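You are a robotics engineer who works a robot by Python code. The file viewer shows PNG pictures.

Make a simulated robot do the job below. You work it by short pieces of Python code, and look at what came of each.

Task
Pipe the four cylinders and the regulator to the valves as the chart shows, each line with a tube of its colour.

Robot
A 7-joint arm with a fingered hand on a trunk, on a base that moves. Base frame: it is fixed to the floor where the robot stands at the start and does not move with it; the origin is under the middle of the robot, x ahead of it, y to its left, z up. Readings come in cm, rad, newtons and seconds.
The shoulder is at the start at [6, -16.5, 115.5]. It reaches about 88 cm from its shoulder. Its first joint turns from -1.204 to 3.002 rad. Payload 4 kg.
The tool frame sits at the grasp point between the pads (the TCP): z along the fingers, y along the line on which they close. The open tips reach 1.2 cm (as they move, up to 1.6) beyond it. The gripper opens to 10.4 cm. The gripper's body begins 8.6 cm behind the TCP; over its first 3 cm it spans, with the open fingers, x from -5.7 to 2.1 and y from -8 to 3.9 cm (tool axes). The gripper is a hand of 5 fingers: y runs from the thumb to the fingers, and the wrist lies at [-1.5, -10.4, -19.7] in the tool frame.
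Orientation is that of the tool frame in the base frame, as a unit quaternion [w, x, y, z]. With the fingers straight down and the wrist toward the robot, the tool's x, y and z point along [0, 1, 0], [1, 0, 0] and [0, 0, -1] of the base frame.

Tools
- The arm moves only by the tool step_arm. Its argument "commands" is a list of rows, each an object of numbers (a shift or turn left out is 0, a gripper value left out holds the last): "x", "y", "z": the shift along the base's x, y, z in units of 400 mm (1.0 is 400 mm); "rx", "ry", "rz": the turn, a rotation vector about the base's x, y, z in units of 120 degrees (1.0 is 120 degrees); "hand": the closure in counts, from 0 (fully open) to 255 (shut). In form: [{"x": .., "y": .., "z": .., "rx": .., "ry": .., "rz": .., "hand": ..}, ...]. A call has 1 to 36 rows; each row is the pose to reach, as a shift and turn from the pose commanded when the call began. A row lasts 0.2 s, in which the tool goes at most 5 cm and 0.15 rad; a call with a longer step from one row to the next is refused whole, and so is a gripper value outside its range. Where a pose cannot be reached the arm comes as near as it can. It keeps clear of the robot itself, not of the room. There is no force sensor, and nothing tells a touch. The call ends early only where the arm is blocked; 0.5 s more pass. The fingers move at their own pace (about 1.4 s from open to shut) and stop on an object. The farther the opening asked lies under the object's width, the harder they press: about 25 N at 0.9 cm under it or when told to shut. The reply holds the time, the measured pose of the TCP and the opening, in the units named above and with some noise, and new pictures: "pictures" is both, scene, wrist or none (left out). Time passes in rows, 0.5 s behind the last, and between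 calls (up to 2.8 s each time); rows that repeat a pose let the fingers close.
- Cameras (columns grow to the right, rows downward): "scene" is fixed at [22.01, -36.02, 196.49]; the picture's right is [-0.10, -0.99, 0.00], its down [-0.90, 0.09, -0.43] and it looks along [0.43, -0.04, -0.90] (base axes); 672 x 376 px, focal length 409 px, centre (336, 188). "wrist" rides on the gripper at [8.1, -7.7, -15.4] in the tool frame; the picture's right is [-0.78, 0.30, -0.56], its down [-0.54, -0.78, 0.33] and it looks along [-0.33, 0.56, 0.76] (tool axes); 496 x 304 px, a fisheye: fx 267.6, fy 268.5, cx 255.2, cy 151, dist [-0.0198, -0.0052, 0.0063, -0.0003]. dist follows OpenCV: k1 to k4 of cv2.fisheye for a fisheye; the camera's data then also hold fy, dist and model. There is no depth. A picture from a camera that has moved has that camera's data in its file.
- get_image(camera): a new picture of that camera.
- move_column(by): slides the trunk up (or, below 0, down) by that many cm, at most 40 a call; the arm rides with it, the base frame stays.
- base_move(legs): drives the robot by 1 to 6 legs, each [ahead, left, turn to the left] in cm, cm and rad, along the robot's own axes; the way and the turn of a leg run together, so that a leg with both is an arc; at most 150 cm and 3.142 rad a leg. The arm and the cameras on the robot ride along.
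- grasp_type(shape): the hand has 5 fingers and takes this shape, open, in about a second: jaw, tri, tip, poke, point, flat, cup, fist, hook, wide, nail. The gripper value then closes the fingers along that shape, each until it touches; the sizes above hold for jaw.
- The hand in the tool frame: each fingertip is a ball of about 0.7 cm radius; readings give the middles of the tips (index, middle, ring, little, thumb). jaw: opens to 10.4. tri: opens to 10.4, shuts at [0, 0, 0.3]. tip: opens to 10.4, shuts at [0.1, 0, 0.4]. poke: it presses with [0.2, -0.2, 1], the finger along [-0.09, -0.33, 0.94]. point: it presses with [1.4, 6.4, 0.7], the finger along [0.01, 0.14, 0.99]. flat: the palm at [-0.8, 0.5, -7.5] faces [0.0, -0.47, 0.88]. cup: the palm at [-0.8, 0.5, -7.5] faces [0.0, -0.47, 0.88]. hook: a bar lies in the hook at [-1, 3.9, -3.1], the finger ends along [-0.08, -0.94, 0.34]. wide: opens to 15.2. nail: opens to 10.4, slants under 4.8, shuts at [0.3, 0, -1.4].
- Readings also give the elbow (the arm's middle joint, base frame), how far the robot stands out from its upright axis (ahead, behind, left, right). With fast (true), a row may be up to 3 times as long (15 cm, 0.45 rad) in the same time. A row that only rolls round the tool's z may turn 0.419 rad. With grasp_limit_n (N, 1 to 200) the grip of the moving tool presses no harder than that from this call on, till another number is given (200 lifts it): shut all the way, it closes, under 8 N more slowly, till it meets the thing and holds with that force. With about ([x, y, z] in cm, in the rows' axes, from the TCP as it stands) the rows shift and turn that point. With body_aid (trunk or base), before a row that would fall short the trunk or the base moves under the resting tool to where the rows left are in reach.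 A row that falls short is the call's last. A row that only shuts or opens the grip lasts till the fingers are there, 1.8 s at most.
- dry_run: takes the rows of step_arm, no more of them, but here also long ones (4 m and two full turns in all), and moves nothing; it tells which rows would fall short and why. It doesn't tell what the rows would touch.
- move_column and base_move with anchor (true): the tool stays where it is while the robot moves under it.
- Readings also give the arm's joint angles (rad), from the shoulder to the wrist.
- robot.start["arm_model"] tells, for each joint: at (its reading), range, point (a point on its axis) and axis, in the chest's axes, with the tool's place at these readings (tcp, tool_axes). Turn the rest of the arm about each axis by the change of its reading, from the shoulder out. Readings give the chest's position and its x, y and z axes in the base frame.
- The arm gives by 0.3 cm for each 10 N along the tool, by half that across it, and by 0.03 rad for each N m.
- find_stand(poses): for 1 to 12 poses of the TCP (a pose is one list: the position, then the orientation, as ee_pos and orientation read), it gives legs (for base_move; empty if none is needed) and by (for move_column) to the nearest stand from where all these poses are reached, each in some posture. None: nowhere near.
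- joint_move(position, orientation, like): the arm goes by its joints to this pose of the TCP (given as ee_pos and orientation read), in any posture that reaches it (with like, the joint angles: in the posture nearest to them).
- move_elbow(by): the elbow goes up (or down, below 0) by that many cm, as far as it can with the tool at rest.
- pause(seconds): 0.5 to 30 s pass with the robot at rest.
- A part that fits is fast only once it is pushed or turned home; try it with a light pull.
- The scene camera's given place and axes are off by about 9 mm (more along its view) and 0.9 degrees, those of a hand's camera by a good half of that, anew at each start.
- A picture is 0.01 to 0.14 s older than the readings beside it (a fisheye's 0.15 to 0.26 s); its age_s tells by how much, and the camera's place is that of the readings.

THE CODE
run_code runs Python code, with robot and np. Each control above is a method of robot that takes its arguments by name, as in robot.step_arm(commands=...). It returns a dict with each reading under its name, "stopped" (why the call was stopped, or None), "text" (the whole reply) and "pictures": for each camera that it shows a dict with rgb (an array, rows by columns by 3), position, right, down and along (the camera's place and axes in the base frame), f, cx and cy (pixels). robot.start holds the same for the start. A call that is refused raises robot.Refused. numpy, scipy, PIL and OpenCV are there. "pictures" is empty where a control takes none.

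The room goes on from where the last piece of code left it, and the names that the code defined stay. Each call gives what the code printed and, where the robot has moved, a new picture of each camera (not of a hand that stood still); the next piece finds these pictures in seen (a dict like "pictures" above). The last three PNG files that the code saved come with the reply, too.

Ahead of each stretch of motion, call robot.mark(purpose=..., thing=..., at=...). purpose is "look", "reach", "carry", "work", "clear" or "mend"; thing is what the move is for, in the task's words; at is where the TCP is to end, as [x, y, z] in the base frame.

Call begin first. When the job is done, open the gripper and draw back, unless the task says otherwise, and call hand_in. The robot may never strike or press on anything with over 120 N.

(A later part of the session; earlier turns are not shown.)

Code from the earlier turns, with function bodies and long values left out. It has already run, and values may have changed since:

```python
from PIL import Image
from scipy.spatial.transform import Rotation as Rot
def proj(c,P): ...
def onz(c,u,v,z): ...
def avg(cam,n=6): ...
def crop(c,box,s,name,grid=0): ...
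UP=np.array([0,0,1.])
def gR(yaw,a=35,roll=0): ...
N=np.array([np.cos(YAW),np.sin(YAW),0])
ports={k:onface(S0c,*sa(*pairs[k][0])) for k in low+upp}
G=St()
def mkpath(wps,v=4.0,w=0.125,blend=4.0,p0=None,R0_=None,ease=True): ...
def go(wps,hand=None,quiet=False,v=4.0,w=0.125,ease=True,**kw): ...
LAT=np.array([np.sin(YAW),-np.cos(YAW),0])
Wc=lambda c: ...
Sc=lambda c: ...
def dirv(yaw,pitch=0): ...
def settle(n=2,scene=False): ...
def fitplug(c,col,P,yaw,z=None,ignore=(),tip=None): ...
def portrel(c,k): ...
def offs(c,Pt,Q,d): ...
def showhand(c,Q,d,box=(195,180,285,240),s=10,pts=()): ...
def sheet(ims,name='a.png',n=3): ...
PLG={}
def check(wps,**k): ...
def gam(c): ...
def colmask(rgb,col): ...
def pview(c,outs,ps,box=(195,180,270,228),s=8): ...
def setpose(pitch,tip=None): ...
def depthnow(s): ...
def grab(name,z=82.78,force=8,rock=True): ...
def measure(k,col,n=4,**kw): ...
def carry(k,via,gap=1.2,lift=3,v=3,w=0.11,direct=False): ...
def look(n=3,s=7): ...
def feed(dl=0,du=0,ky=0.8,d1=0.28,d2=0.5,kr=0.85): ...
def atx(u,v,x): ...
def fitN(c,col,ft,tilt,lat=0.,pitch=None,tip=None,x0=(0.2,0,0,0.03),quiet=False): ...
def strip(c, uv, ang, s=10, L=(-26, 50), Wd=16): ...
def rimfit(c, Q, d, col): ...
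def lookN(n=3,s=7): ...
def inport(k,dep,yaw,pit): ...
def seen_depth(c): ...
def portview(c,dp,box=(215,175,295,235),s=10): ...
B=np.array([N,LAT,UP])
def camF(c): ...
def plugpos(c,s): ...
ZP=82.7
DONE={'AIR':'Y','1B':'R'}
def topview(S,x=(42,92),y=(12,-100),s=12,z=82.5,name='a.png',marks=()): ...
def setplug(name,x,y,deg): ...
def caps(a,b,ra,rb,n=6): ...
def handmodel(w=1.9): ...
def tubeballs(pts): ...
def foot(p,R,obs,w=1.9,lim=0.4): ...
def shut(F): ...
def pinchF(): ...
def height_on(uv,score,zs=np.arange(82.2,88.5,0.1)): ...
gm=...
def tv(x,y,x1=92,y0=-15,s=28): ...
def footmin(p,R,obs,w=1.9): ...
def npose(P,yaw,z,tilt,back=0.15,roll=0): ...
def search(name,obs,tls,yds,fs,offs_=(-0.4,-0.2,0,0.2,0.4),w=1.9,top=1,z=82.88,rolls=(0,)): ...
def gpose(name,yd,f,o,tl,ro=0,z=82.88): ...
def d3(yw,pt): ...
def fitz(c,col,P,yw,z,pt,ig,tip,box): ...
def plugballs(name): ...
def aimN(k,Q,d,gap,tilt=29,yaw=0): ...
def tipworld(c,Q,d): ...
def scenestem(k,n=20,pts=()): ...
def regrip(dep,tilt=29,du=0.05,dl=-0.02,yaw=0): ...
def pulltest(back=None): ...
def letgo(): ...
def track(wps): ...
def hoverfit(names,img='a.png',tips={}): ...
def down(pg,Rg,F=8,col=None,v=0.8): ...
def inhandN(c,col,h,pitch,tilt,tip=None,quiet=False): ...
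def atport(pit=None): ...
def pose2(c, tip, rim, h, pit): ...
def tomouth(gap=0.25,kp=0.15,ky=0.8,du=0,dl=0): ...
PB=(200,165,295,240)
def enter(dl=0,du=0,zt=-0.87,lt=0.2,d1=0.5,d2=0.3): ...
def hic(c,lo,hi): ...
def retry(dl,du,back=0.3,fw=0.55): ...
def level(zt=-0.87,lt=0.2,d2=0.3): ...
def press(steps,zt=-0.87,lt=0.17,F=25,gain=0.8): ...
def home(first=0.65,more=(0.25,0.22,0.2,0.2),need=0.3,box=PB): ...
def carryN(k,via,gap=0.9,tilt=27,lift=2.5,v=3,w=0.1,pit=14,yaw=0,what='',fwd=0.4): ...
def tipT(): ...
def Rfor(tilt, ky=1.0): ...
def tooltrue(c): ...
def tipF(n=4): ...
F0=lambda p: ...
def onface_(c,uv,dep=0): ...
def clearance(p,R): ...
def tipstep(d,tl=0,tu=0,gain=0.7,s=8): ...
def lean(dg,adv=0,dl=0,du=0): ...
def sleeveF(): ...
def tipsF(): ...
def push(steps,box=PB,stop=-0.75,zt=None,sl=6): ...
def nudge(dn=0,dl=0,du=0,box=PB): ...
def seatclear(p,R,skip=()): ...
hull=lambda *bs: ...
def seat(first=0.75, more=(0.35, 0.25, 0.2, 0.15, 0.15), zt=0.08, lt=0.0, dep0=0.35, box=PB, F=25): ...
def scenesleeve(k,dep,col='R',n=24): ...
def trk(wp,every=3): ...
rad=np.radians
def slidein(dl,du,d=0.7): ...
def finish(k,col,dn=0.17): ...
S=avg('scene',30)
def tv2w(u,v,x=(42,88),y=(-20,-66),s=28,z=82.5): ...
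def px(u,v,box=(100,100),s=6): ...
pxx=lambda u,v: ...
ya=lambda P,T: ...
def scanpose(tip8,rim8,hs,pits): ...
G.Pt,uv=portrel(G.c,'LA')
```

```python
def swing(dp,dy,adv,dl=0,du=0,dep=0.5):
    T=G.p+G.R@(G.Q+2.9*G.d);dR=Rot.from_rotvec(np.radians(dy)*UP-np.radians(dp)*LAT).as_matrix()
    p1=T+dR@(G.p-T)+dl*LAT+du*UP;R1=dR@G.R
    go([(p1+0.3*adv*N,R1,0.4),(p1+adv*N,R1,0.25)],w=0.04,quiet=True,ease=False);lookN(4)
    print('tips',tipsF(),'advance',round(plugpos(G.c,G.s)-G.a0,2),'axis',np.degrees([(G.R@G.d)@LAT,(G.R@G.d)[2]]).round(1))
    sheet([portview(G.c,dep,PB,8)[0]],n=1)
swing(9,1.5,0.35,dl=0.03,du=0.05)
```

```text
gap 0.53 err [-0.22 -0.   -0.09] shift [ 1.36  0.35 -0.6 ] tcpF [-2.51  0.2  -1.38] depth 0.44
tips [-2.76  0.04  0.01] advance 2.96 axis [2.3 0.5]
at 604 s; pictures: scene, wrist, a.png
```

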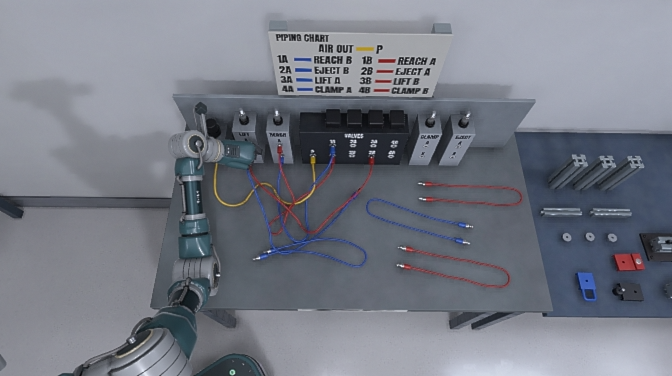

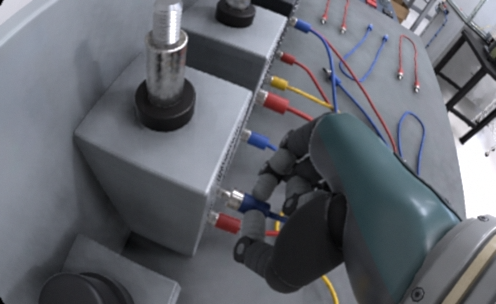

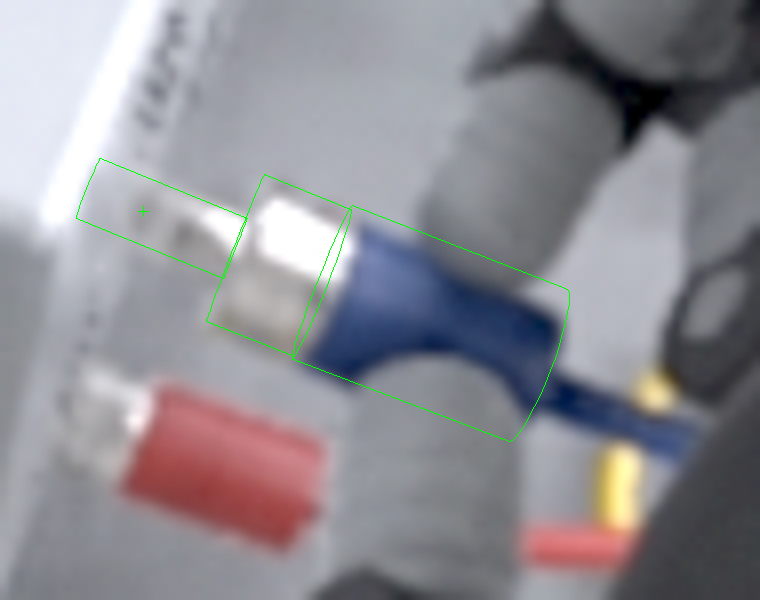

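```python
robot.mark(purpose='work',thing='press tube plug home in port LIFT A',at=(G.p+1.2*N).tolist())
shut(25);G.c0=settle(3);G.c=G.c0;G.a0=plugpos(G.c0,np.zeros(3));ims=[portview(G.c,1.44,PB,8)[0]]
ims.append(nudge(dn=0.45,du=0.27))
sheet(ims,n=2);print(clearance(G.p+0.9*N,G.R))
```

```text
gap 0.51 err [-0.2  -0.06 -0.03] shift [-0.19  0.04 -3.16] tcpF [-2.04  0.14 -1.05] depth 1.03
   advance 0.65 tips [-2.28 -0.02  0.35] [0.3, 0.96, -1.28] [0.2, -1.36, -1.5]
0.17023828309903877
at 607 s; pictures: scene, wrist, a.png
```

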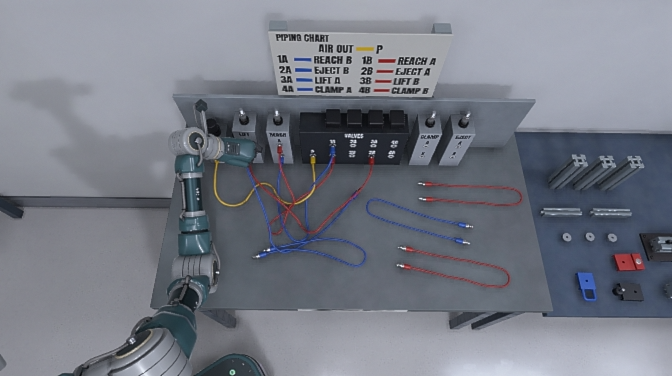

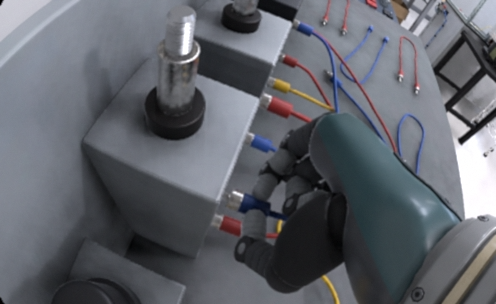

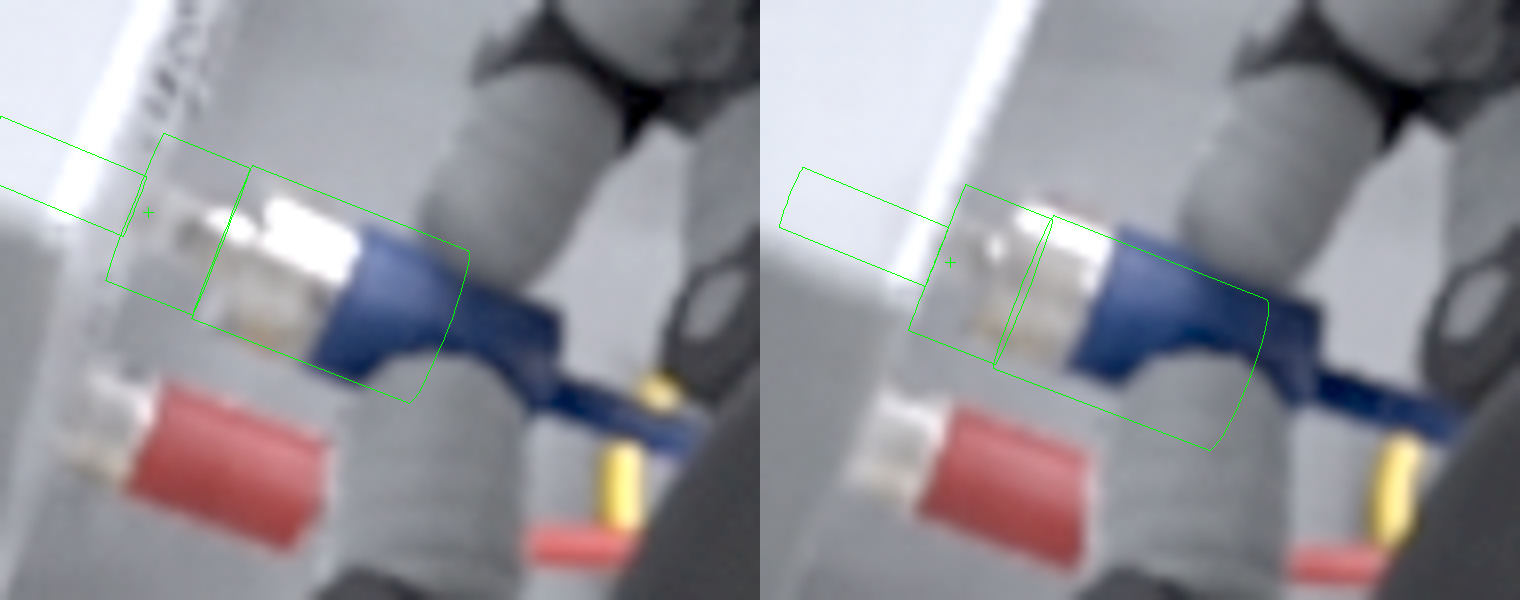

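```python
ims=[nudge(dn=0.45,du=-0.04)]
if G.e[0]>-0.6 and abs(G.s[0])<5:ims.append(nudge(dn=0.25))
sheet(ims,n=2)
```

```text
gap 0.5 err [-0.39 -0.06  0.07] shift [ 1.17  0.19 -4.13] tcpF [-1.78  0.14 -0.99] depth 1.19
   advance 0.61 tips [-2.03 -0.02  0.41] [0.3, 0.96, -1.28] [0.22, -1.26, -1.51]
gap 0.5 err [-0.45 -0.23 -0.  ] shift [ 1.11  0.07 -3.78] tcpF [-1.58 -0.03 -1.06] depth 1.39
   advance 1.12 tips [-1.83 -0.19  0.34] [0.3, 0.96, -1.28] [0.22, -1.26, -1.51]
at 610 s; pictures: scene, wrist, a.png
```

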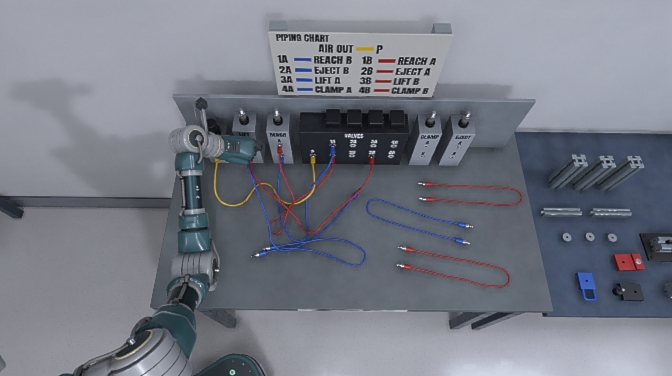

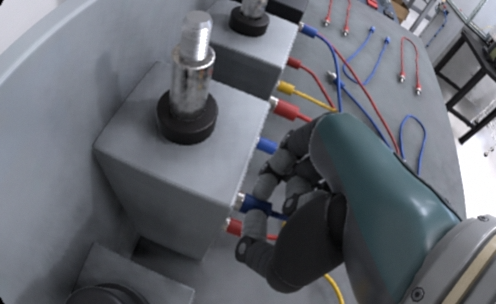

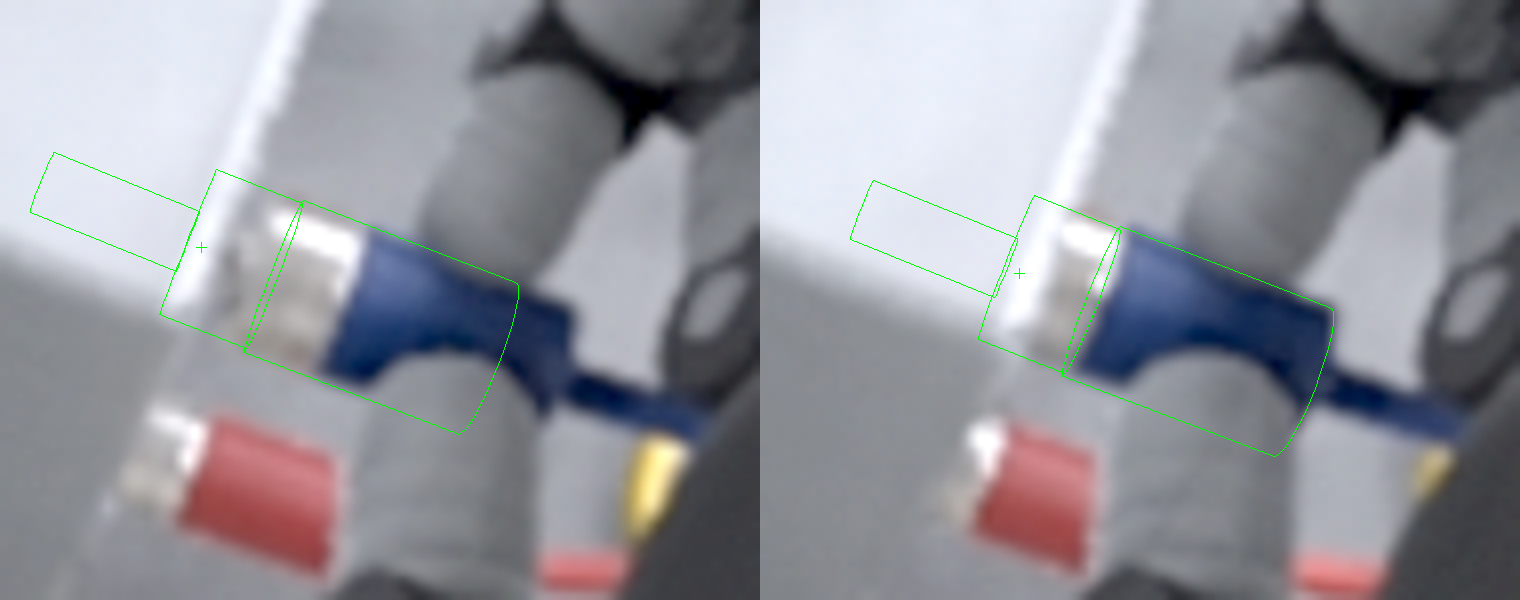

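```python
finish('LA','B',dn=0.14)
S=avg('scene',30)
topview(S,x=(42,88),y=(-12,-62),s=26,name='b.png')
```

```text
gap 0.5 err [-0.58 -0.22 -0.  ] shift [ 1.16  0.21 -3.56] tcpF [-1.57 -0.02 -1.06] depth 1.39
   advance 1.13 tips [-1.82 -0.18  0.34] [0.3, 0.96, -1.28] [0.29, -1.32, -1.52]
gap 0.47 err [ 0.42 -0.19 -0.03] shift [-2.46 -1.72 -0.59] tcpF [-1.65  0.02 -1.09] depth 1.57
plug moved under the pull -0.25
{'AIR': 'Y', '1B': 'R', 'P': 'Y', 'RB': 'B', '1A': 'B', 'RA': 'R', '3B': 'R', 'LB': 'R'}
at 613 s; pictures: scene, wrist, a.png, b.png
```

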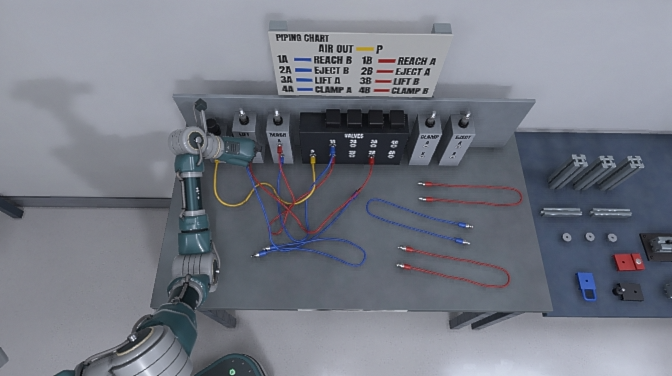

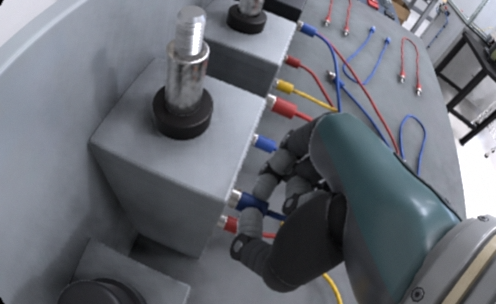

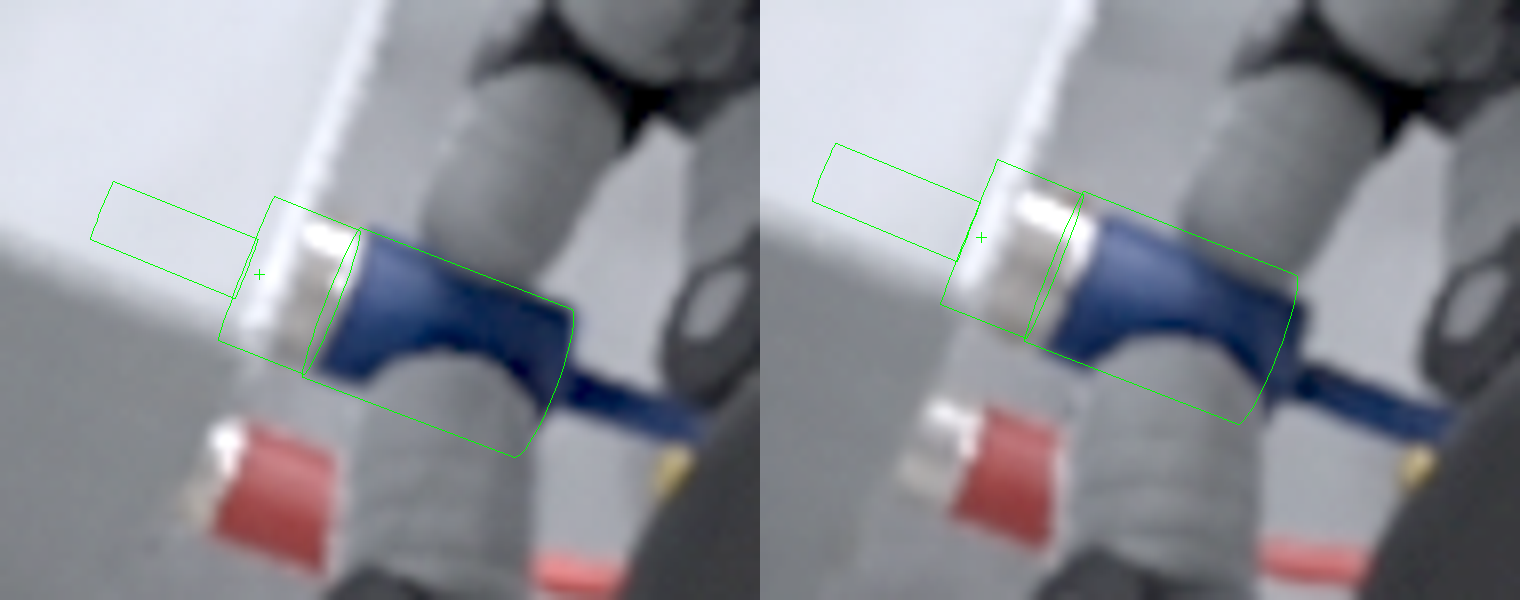

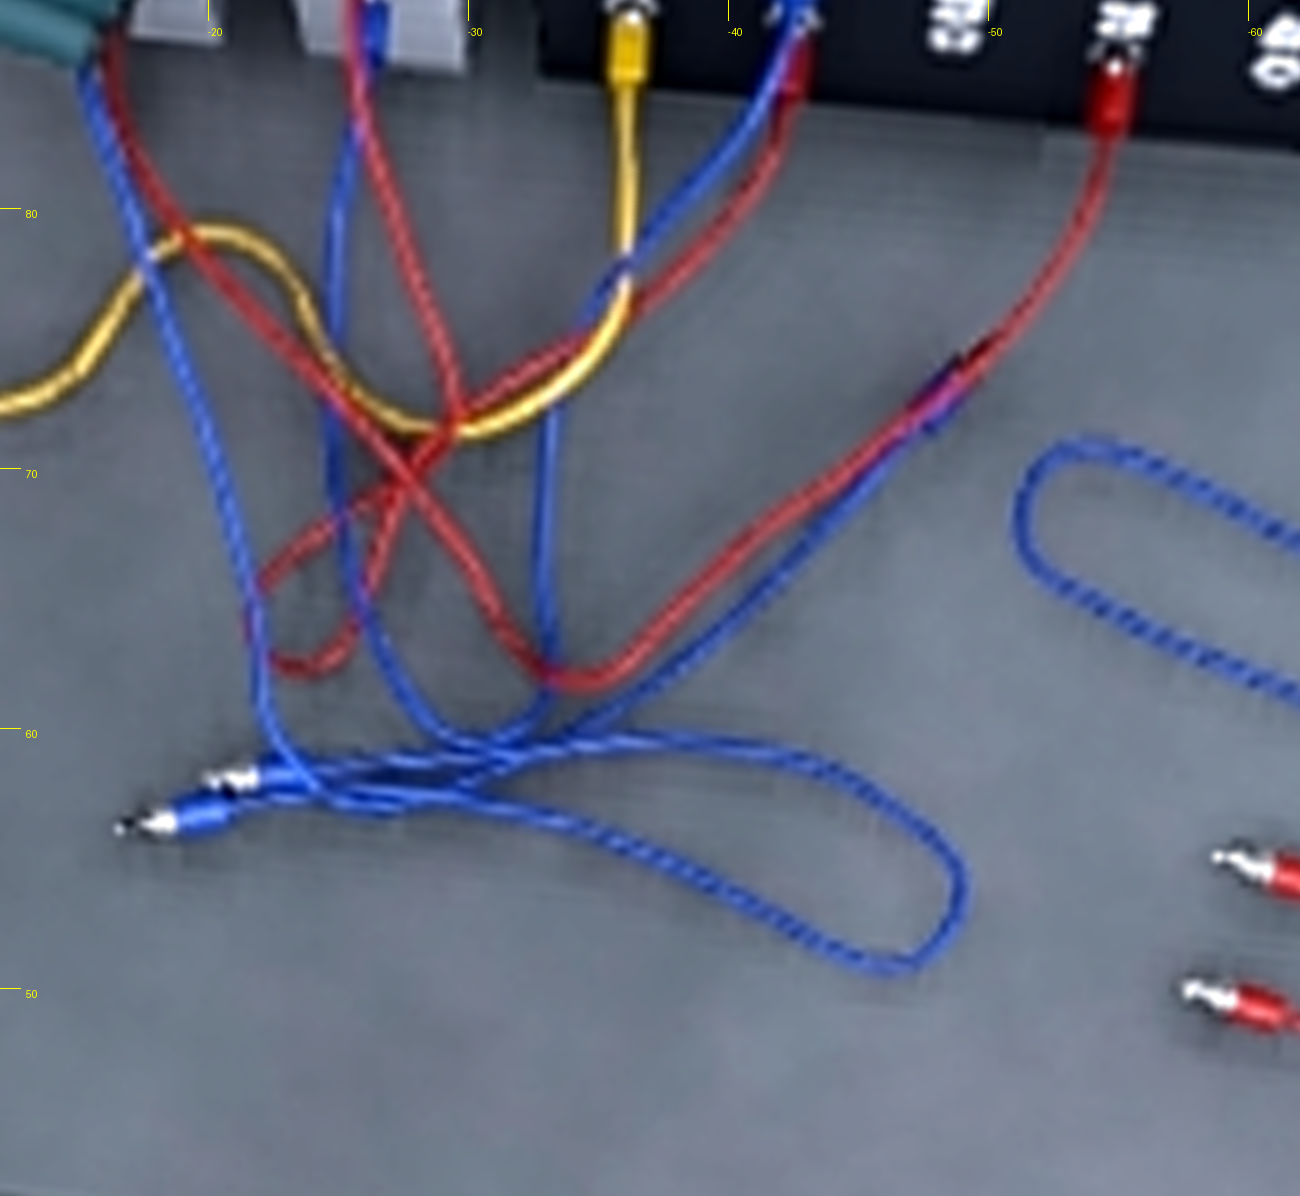

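```python
DONE['LA']='B'
p0=np.array(G.r['ee_pos'])
pv=np.array([65.5,-45.5,92.]);Rv=gR(rad(-42),30)
wp=[(p0+[0,0,2.4]-1.4*N,G.R,1.5),(np.array([74,-22,96.5]),gR(rad(-12),25)),(np.array([66,-40,95.]),gR(rad(-36),30)),(pv,Rv)]
if check(wp):
    letgo()
    robot.mark(purpose='reach',thing='free plug of the blue tube from LIFT A',at=[72.7,-48,81.6])
    go(wp)
    c=settle(8);G.c=c;cc=Wc(c)
    Image.fromarray(np.array(crop(gm(c,200),(110,150,330,304),6,None))).save('a.png')
```

```text
13 rows, clearance 1.5 every row is in reach
t 616.9 pos [65.55, -45.54, 91.89] gap 2.24 stopped None q [0.307, 0.319, 1.033, 1.693, -0.82, -1.634, 1.623] elbow [40.88, -13.08, 93.84] chestz 123.58
  err [ 0.05 -0.04 -0.11] 0.002
at 617 s; pictures: scene, wrist, a.png
```

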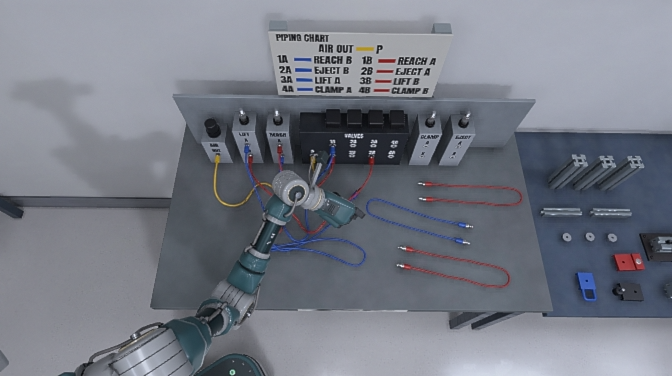

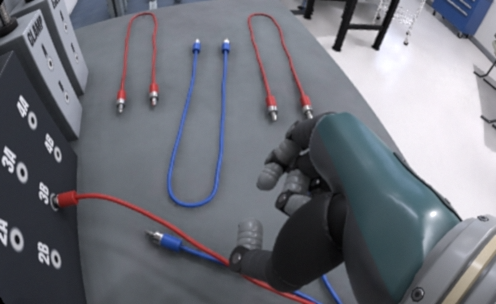

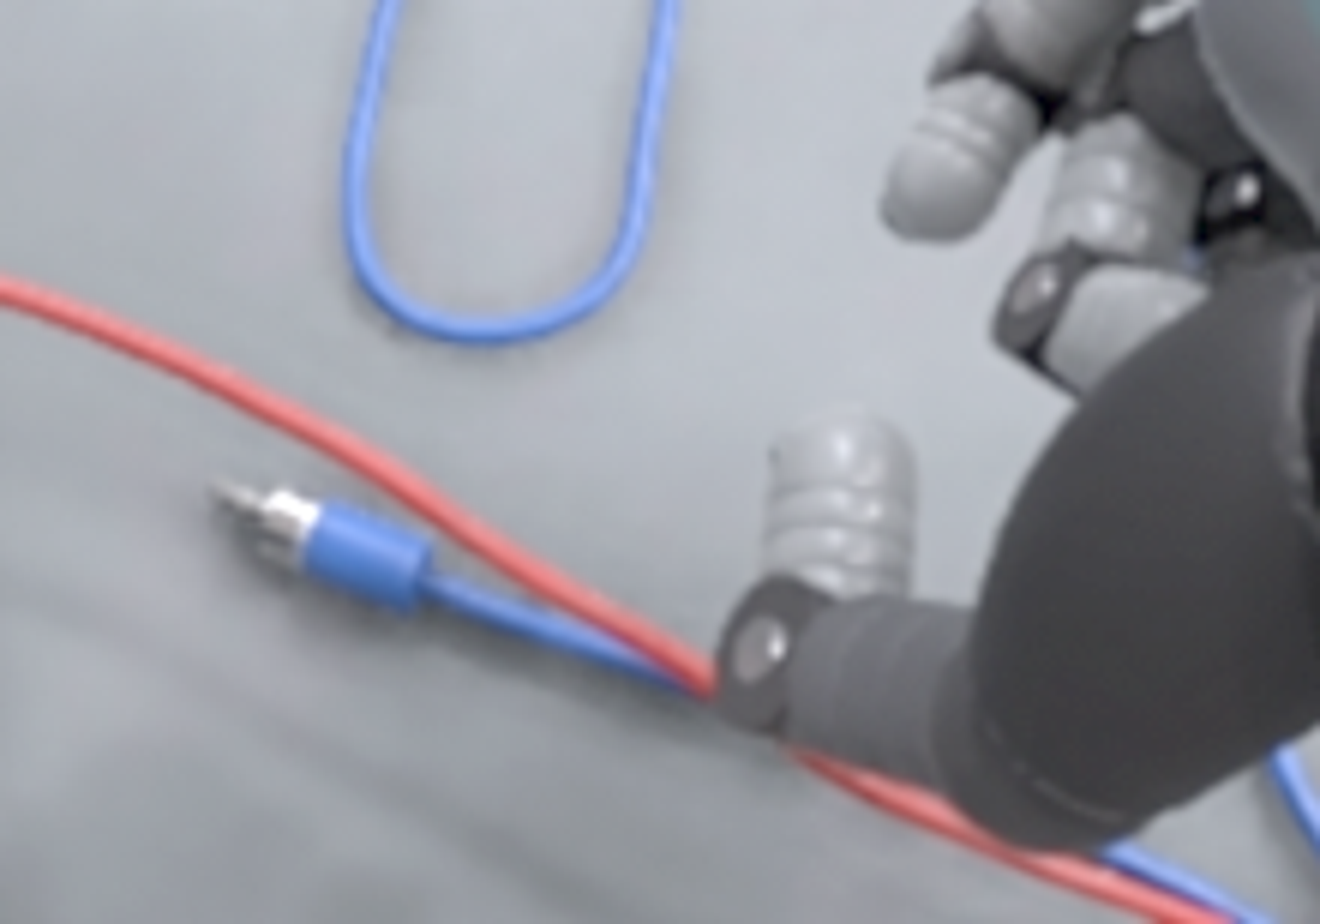

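```python
P,yw=fitplug(cc,'B',onz(cc,110+367/6,150+555/6,82.7),rad(-45),ZP,tip=np.array([110+215/6-.5,150+488/6-.5]));print(P,np.degrees(yw));PLG['B2a']=(P,yw)
yh=np.degrees(yw)-2
pg,Rg=gpose('B2a',yh,-0.35,0,31);rt=np.cross(dirv(rad(yh)),UP)
wp=[(pg+8.8*rt+[0,0,6.5],Rg,2.5),(pg+8.6*rt+[0,0,1.6],Rg,2.0),(pg+[0,0,1.6],Rg,1.6)]
print(min(seatclear(*a) for a in mkpath(wp+[(pg,Rg)])))
if check(wp+[(pg,Rg)]):
    robot.mark(purpose='reach',thing='free plug of the blue tube from LIFT A',at=pg.tolist())
    go(wp);hoverfit(['B2a'])
```

```text
[ 72.47 -48.01  82.7 ] -42.30358160074486
(3.34, '1A')
14 rows, clearance 4.6 every row is in reach
t 620.6 pos [72.64, -48.1, 83.16] gap 2.24 stopped None q [0.415, 0.422, 1.002, 1.168, -0.892, -1.388, 1.944] elbow [44.91, -14.49, 96.05] chestz 123.61
  err [0.06 0.14 0.02] 0.006
B2a moved by [-0.02  0.1 ] -1.4 -> [ 72.45 -47.91] -44
at 621 s; pictures: scene, wrist, a.png
```

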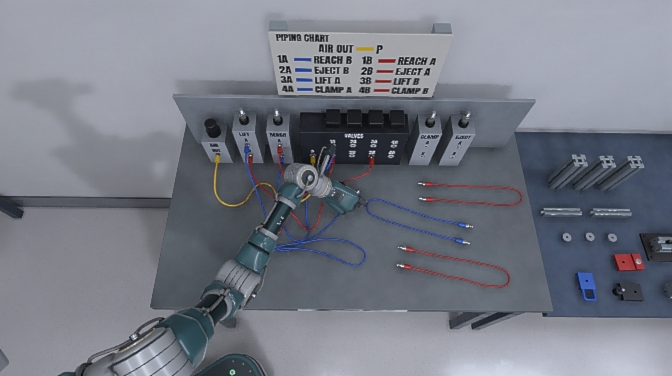

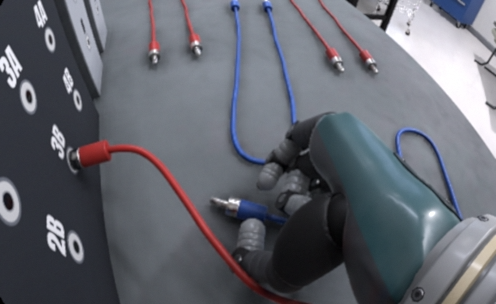

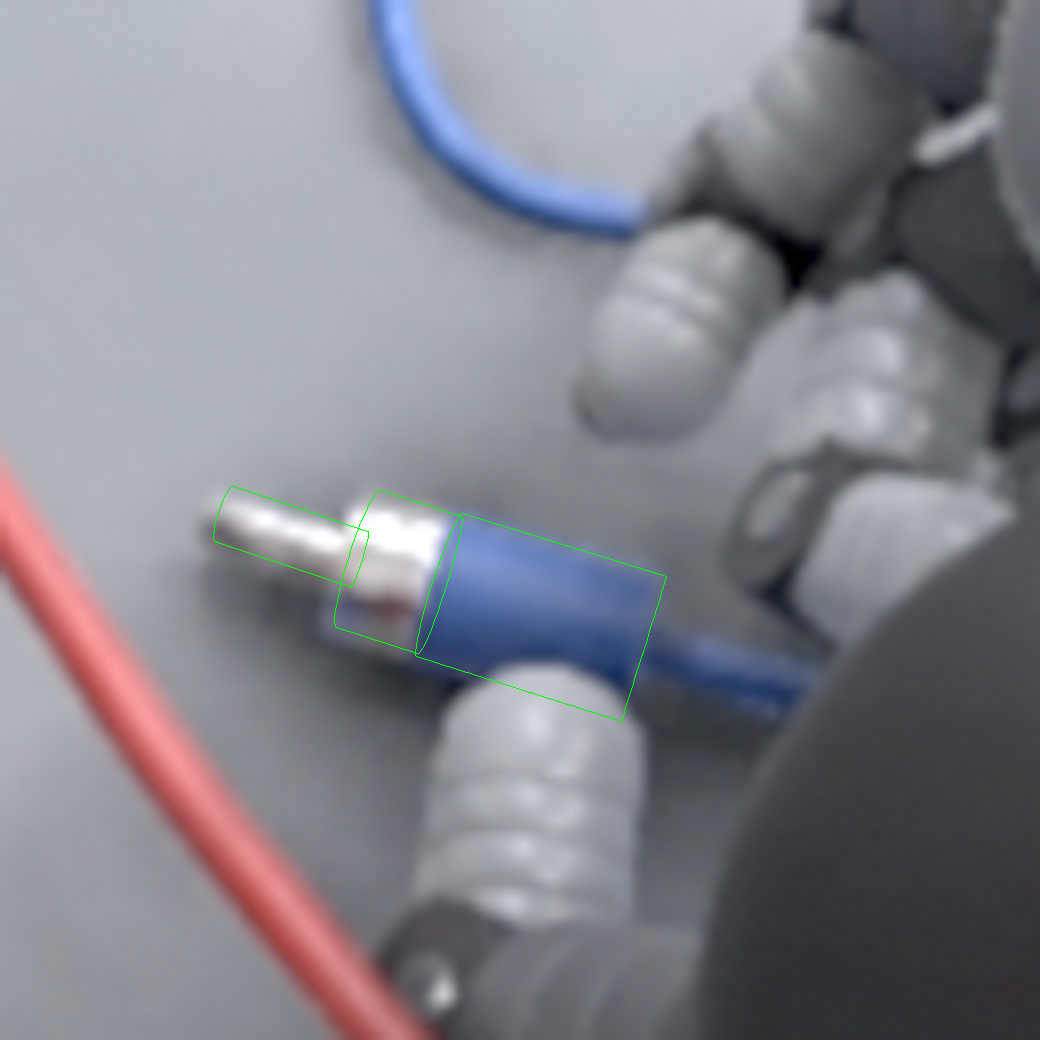

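```python
PLG['B2a']=G.fit['B2a']
pg,Rg=gpose('B2a',-44,-0.38,0,32,z=82.8)
down(pg,Rg,20)
```

```text
down: err [ 0.05 -0.06  0.06] tips [82.75, 82.98] [[0.2, 1.89, -1.3], [-0.89, -0.37, -4.67]]
gap 0.6 [82.9, 83.0] [0.44, 0.89, -1.29] [0.26, -1.3, -1.53]
at 625 s; pictures: scene, wrist, a.png
```

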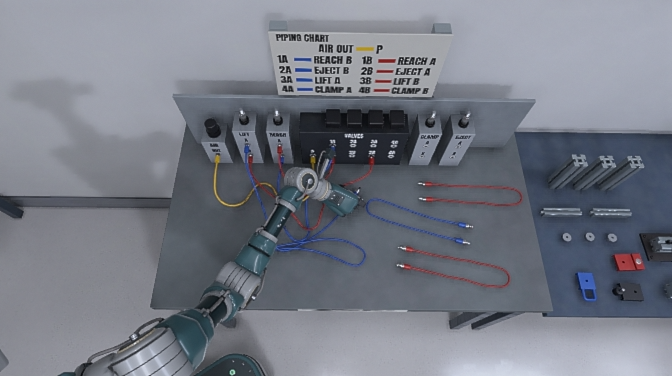

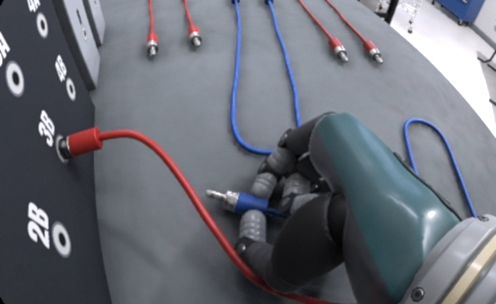

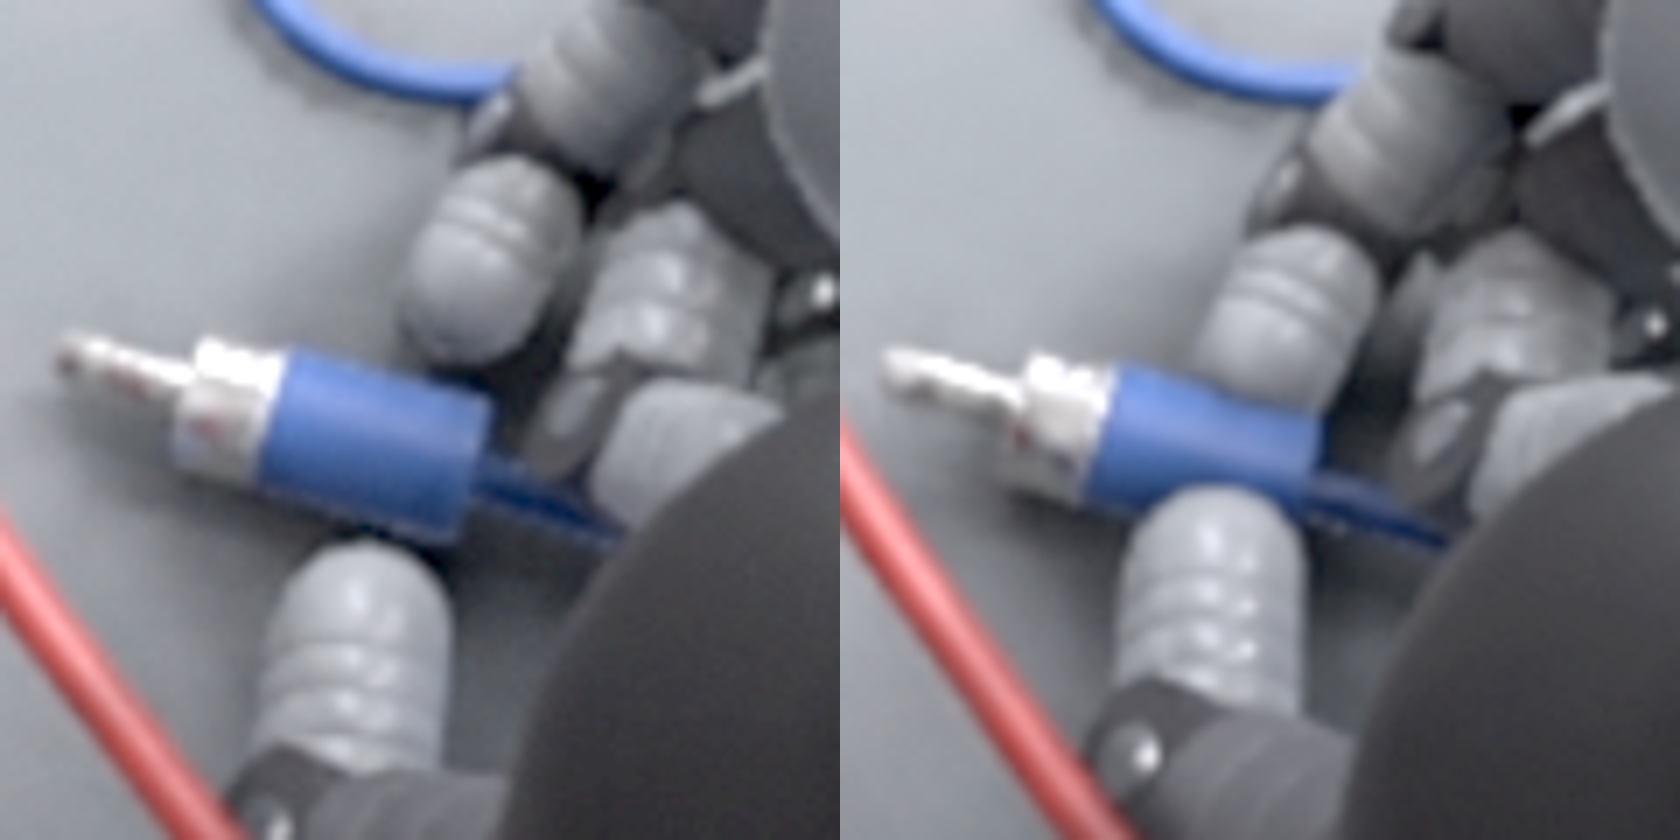

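```python
G.col='B';G.h=1.0
via=[(G.p+1.0*rt+[0,0,1.2],G.R,1.2),(G.p+7.5*rt+[0,0,1.8],G.R,1.8),(np.array([68.5,-55,89.5]),gR(rad(-22),32),2.2),(np.array([74,-54,92.8]),gR(rad(-6),32),2.2)]
carryN('3A',via,gap=1.1,tilt=32,lift=0,v=2.6,w=0.1,pit=5,what='blue',fwd=0.45)
```

```text
17 rows, clearance 1.2 every row is in reach
lowest elbow [ 40.  -18.4  95. ]
t 628.5 pos [78.97, -53.81, 92.33] gap 0.52 stopped None q [0.276, 0.668, 1.026, 1.22, -0.258, -1.162, 1.234] elbow [43.45, -23.33, 99.33] chestz 123.59
  err [ 0.02  0.1  -0.03] 0.009
gap 0.52 [0.38, 0.91, -1.34] [0.26, -1.3, -1.53] elbow [43.3, -23.31, 99.15]
in hand: fwd of pinch 0.45 right -0.18 yaw 7.9 pitch 5 cost 19.1
port 3A score 38 px off [-1.14 -1.43]
tip->port: ahead,right,up [ 1.41 -0.36 -0.09]  axis yaw(right),pitch deg [8.22 4.12]
cols from 368 rows from 143 port at [372.84 145.45]
[[ 28  26  29  64  56  58  68  59  63  34  29]
 [ 27  25  36  69 112 125 113  79  35  23  29]
 [ 25  35  86 129  89  63  97 136  73  28  29]
 [ 26  27  68 127 105  90 120 119  53  24  28]
 [ 26  24  28  47  45  60  49  43  25  25  27]
 [ 27  26  24  21  33  56  23  21  25  27  28]
 [ 26  23  21  20  33  68  34  24  26  28  28]]
at 629 s; pictures: scene, wrist, a.png, b.png
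```

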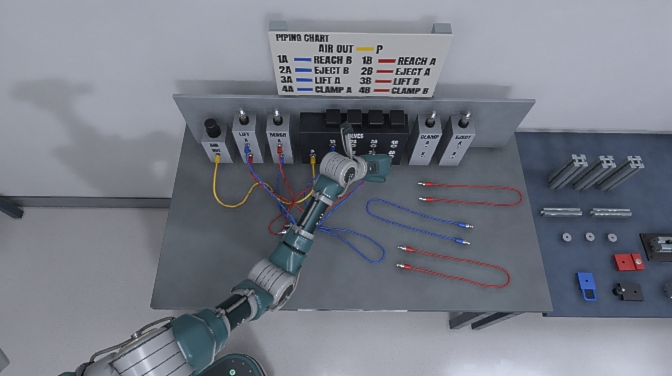

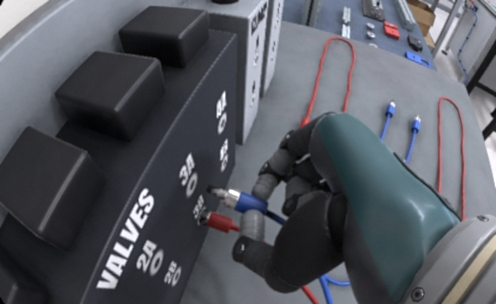

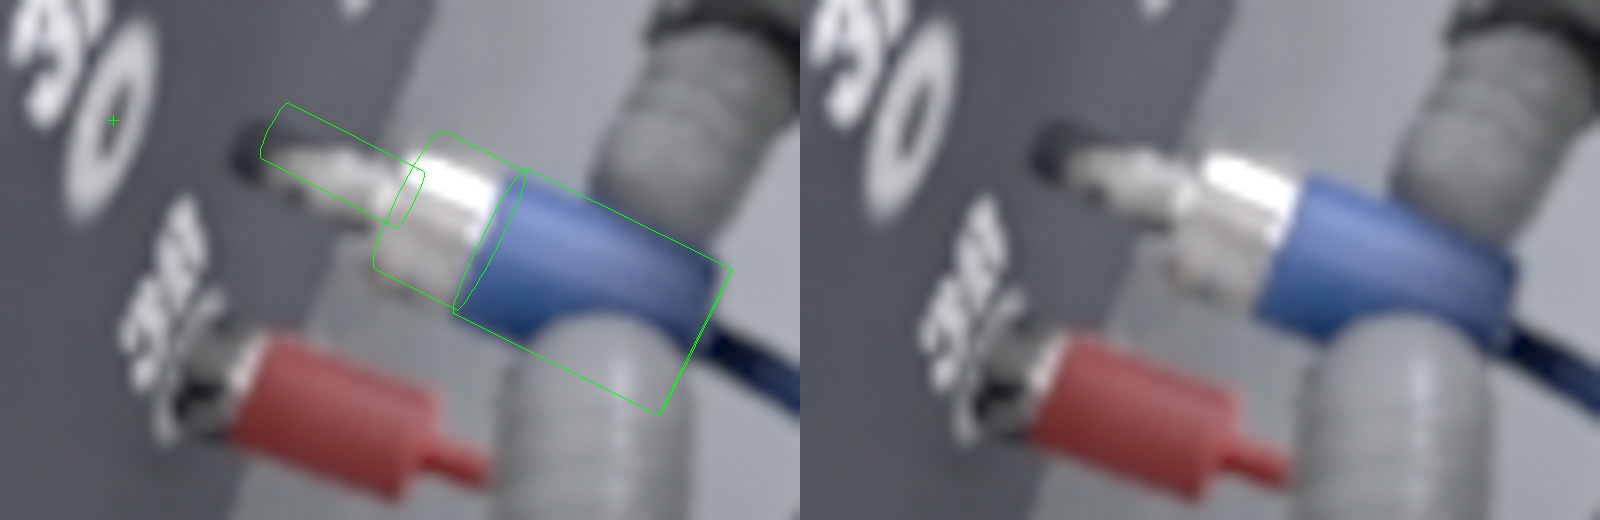

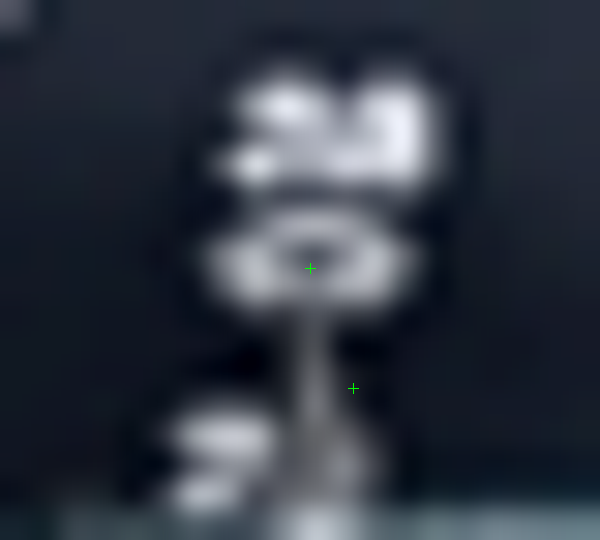

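```python
scanpose((240,143),(482,247),(0.85,1.05),(8,14,20))
```

```text
0.85 8 fwd of pinch 0.55 right -0.12 yaw 2.3 res [ 0.4  0.2 -0.4 -0.2]
    scene tip px(30x) [329. 379.] rel [-1.3   0.13  0.09]
0.85 14 fwd of pinch 0.53 right -0.12 yaw -0.1 res [ 0.2  0.1 -0.2 -0.1]
    scene tip px(30x) [318. 368.] rel [-1.37 -0.01  0.41]
0.85 20 fwd of pinch 0.54 right -0.12 yaw -2.7 res [ 0.1  0.1 -0.1 -0. ]
    scene tip px(30x) [308. 358.] rel [-1.45 -0.14  0.72]
1.05 8 fwd of pinch 0.5 right -0.2 yaw 2.4 res [ 0.3  0.1 -0.3 -0.1]
    scene tip px(30x) [322. 372.] rel [-1.34  0.04  0.29]
1.05 14 fwd of pinch 0.49 right -0.2 yaw -0.1 res [ 0.  0. -0. -0.]
    scene tip px(30x) [311. 361.] rel [-1.41 -0.09  0.61]
1.05 20 fwd of pinch 0.5 right -0.2 yaw -2.8 res [-0.1 -0.   0.1  0. ]
    scene tip px(30x) [301. 351.] rel [-1.49 -0.23  0.92]
at 629 s; pictures: none, as the robot has not moved
```

```python
G.h=1.0;G.pit=14;G.Q,G.d=pose2(G.c,*G.tr,G.h,G.pit)
BX=(231,193,267,213)
tomouth(0.42,kp=0.15,ky=0.9)
G.Pt,uv=portrel(G.c,'3A');offs(G.c,G.Pt,G.Q,G.d);print(tipsF())
Image.fromarray(showhand(gm(G.c,220),G.Q,G.d,(178,170,278,235),8,[uv])).save('b.png')
```

```text
fwd of pinch 0.5 right -0.18 yaw -0.1 res [ 0.1  0.  -0.1 -0. ]
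tip->port: ahead,right,up [ 1.4   0.07 -0.56]  axis yaw(right),pitch deg [ 0.18 12.94]
gap 0.52 err [ 0.11 -0.19  0.05] shift [ 0.   -0.13  1.99] tcpF [-3.05  0.11 -1.63] depth -0.07
cols from 368 rows from 143 port at [372.84 145.45]
[[ 25  23  24  52  47  49  59  49  52  28  25]
 [ 24  23  31  60  97 109  99  67  29  20  25]
 [ 23  30  73 110  76  52  79 117  60  24  25]
 [ 24  24  59 107  74  44  84 104  46  23  26]
 [ 25  23  25  45  47  42  41  39  22  23  25]
 [ 24  24  20  18  32  47  26  18  21  23  23]
 [ 28  22  20  29  47  60  43  26  26  32  30]]
port 3A score 21 px off [-0.74 -2.53]
tip->port: ahead,right,up [0.17 0.01 0.09]  axis yaw(right),pitch deg [-0.15 10.88]
[-3.53 -0.05 -0.29]
at 631 s; pictures: scene, wrist, a.png, b.png
```

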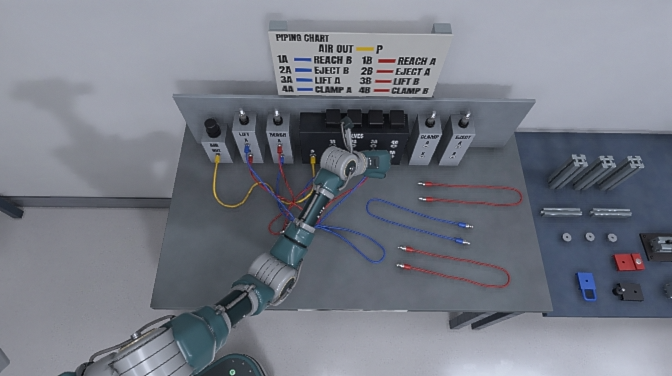

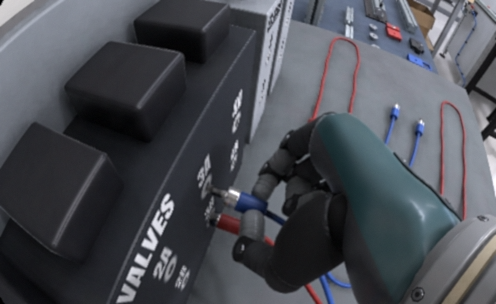

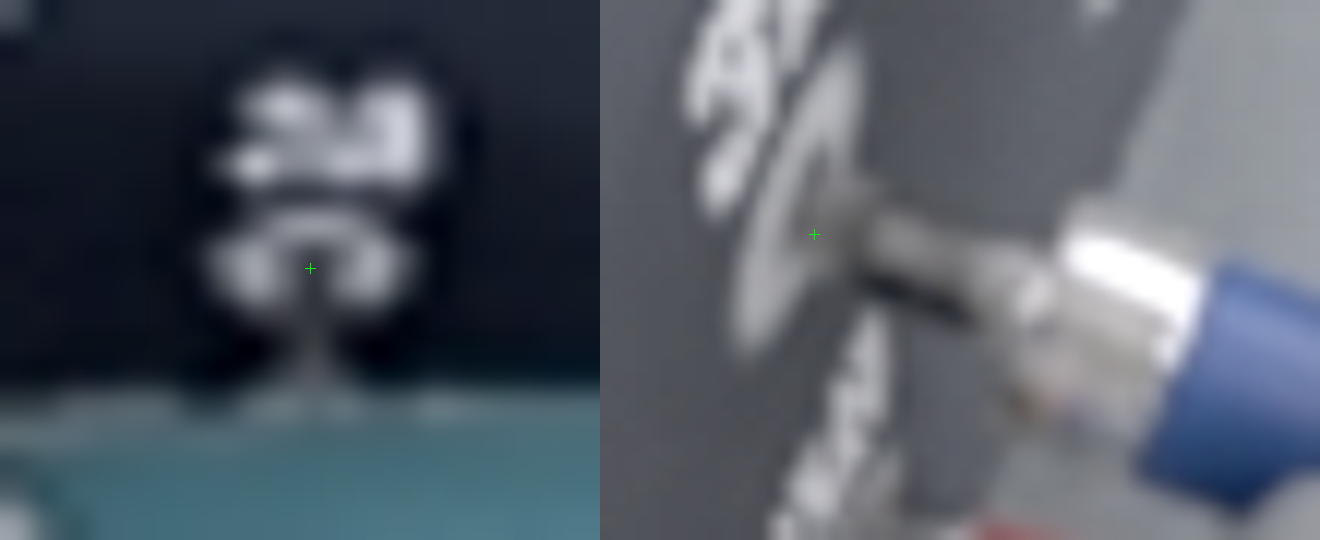

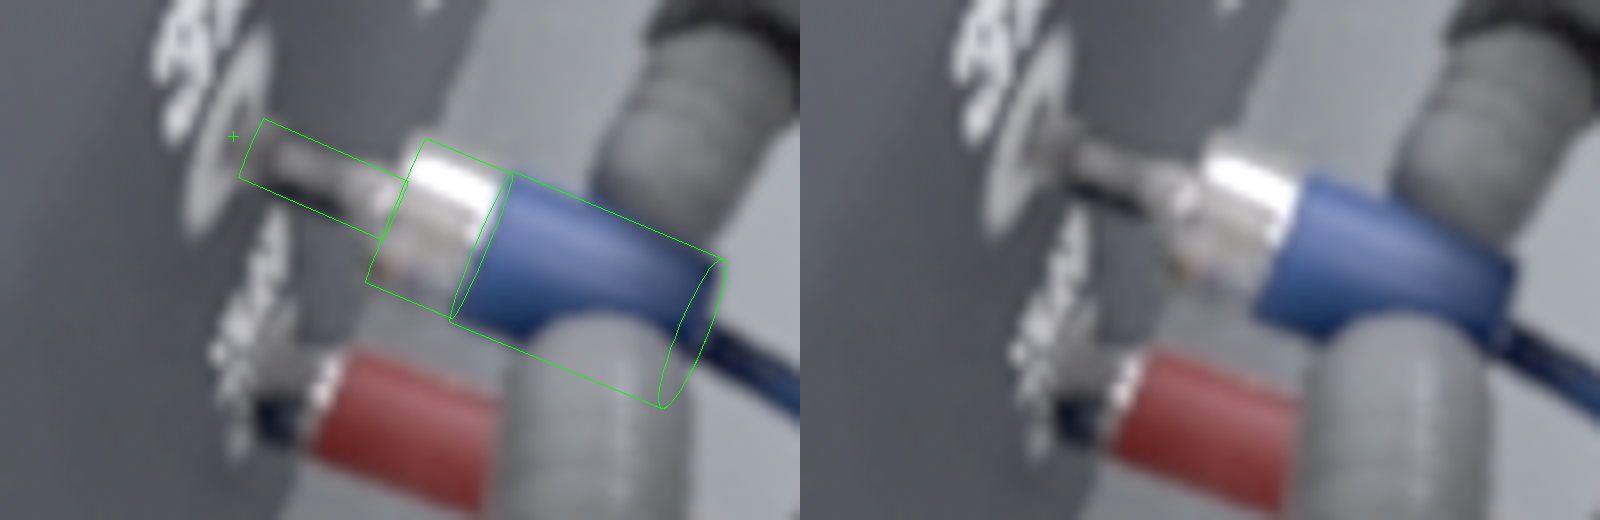

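```python
slidein(-0.06,0.03,0.38)
a=np.array(Image.open('a.png'))
if abs(G.s[0])<2.2:
    swing(10,0,0.35,du=0.08)
    sheet([a,np.array(Image.open('a.png'))],n=2)
print(clearance(G.p+1.3*N,G.R))
```

```text
gap 0.52 err [ 0.03 -0.18  0.11] shift [ 0.01 -0.15  0.16] tcpF [-2.76  0.06 -1.54] depth 0.22
tips [-3.53 -0.05 -0.29] -> [-3.24 -0.1  -0.2 ] advance 0.26
gap 0.53 err [-0.21  0.02  0.11] shift [0.04 0.03 0.07] tcpF [-2.88  0.26 -0.96] depth 0.28
tips [-3.12  0.1   0.44] advance 3.51 axis [-0.3  1.1]
0.5894294371163937
at 634 s; pictures: scene, wrist, a.png
```

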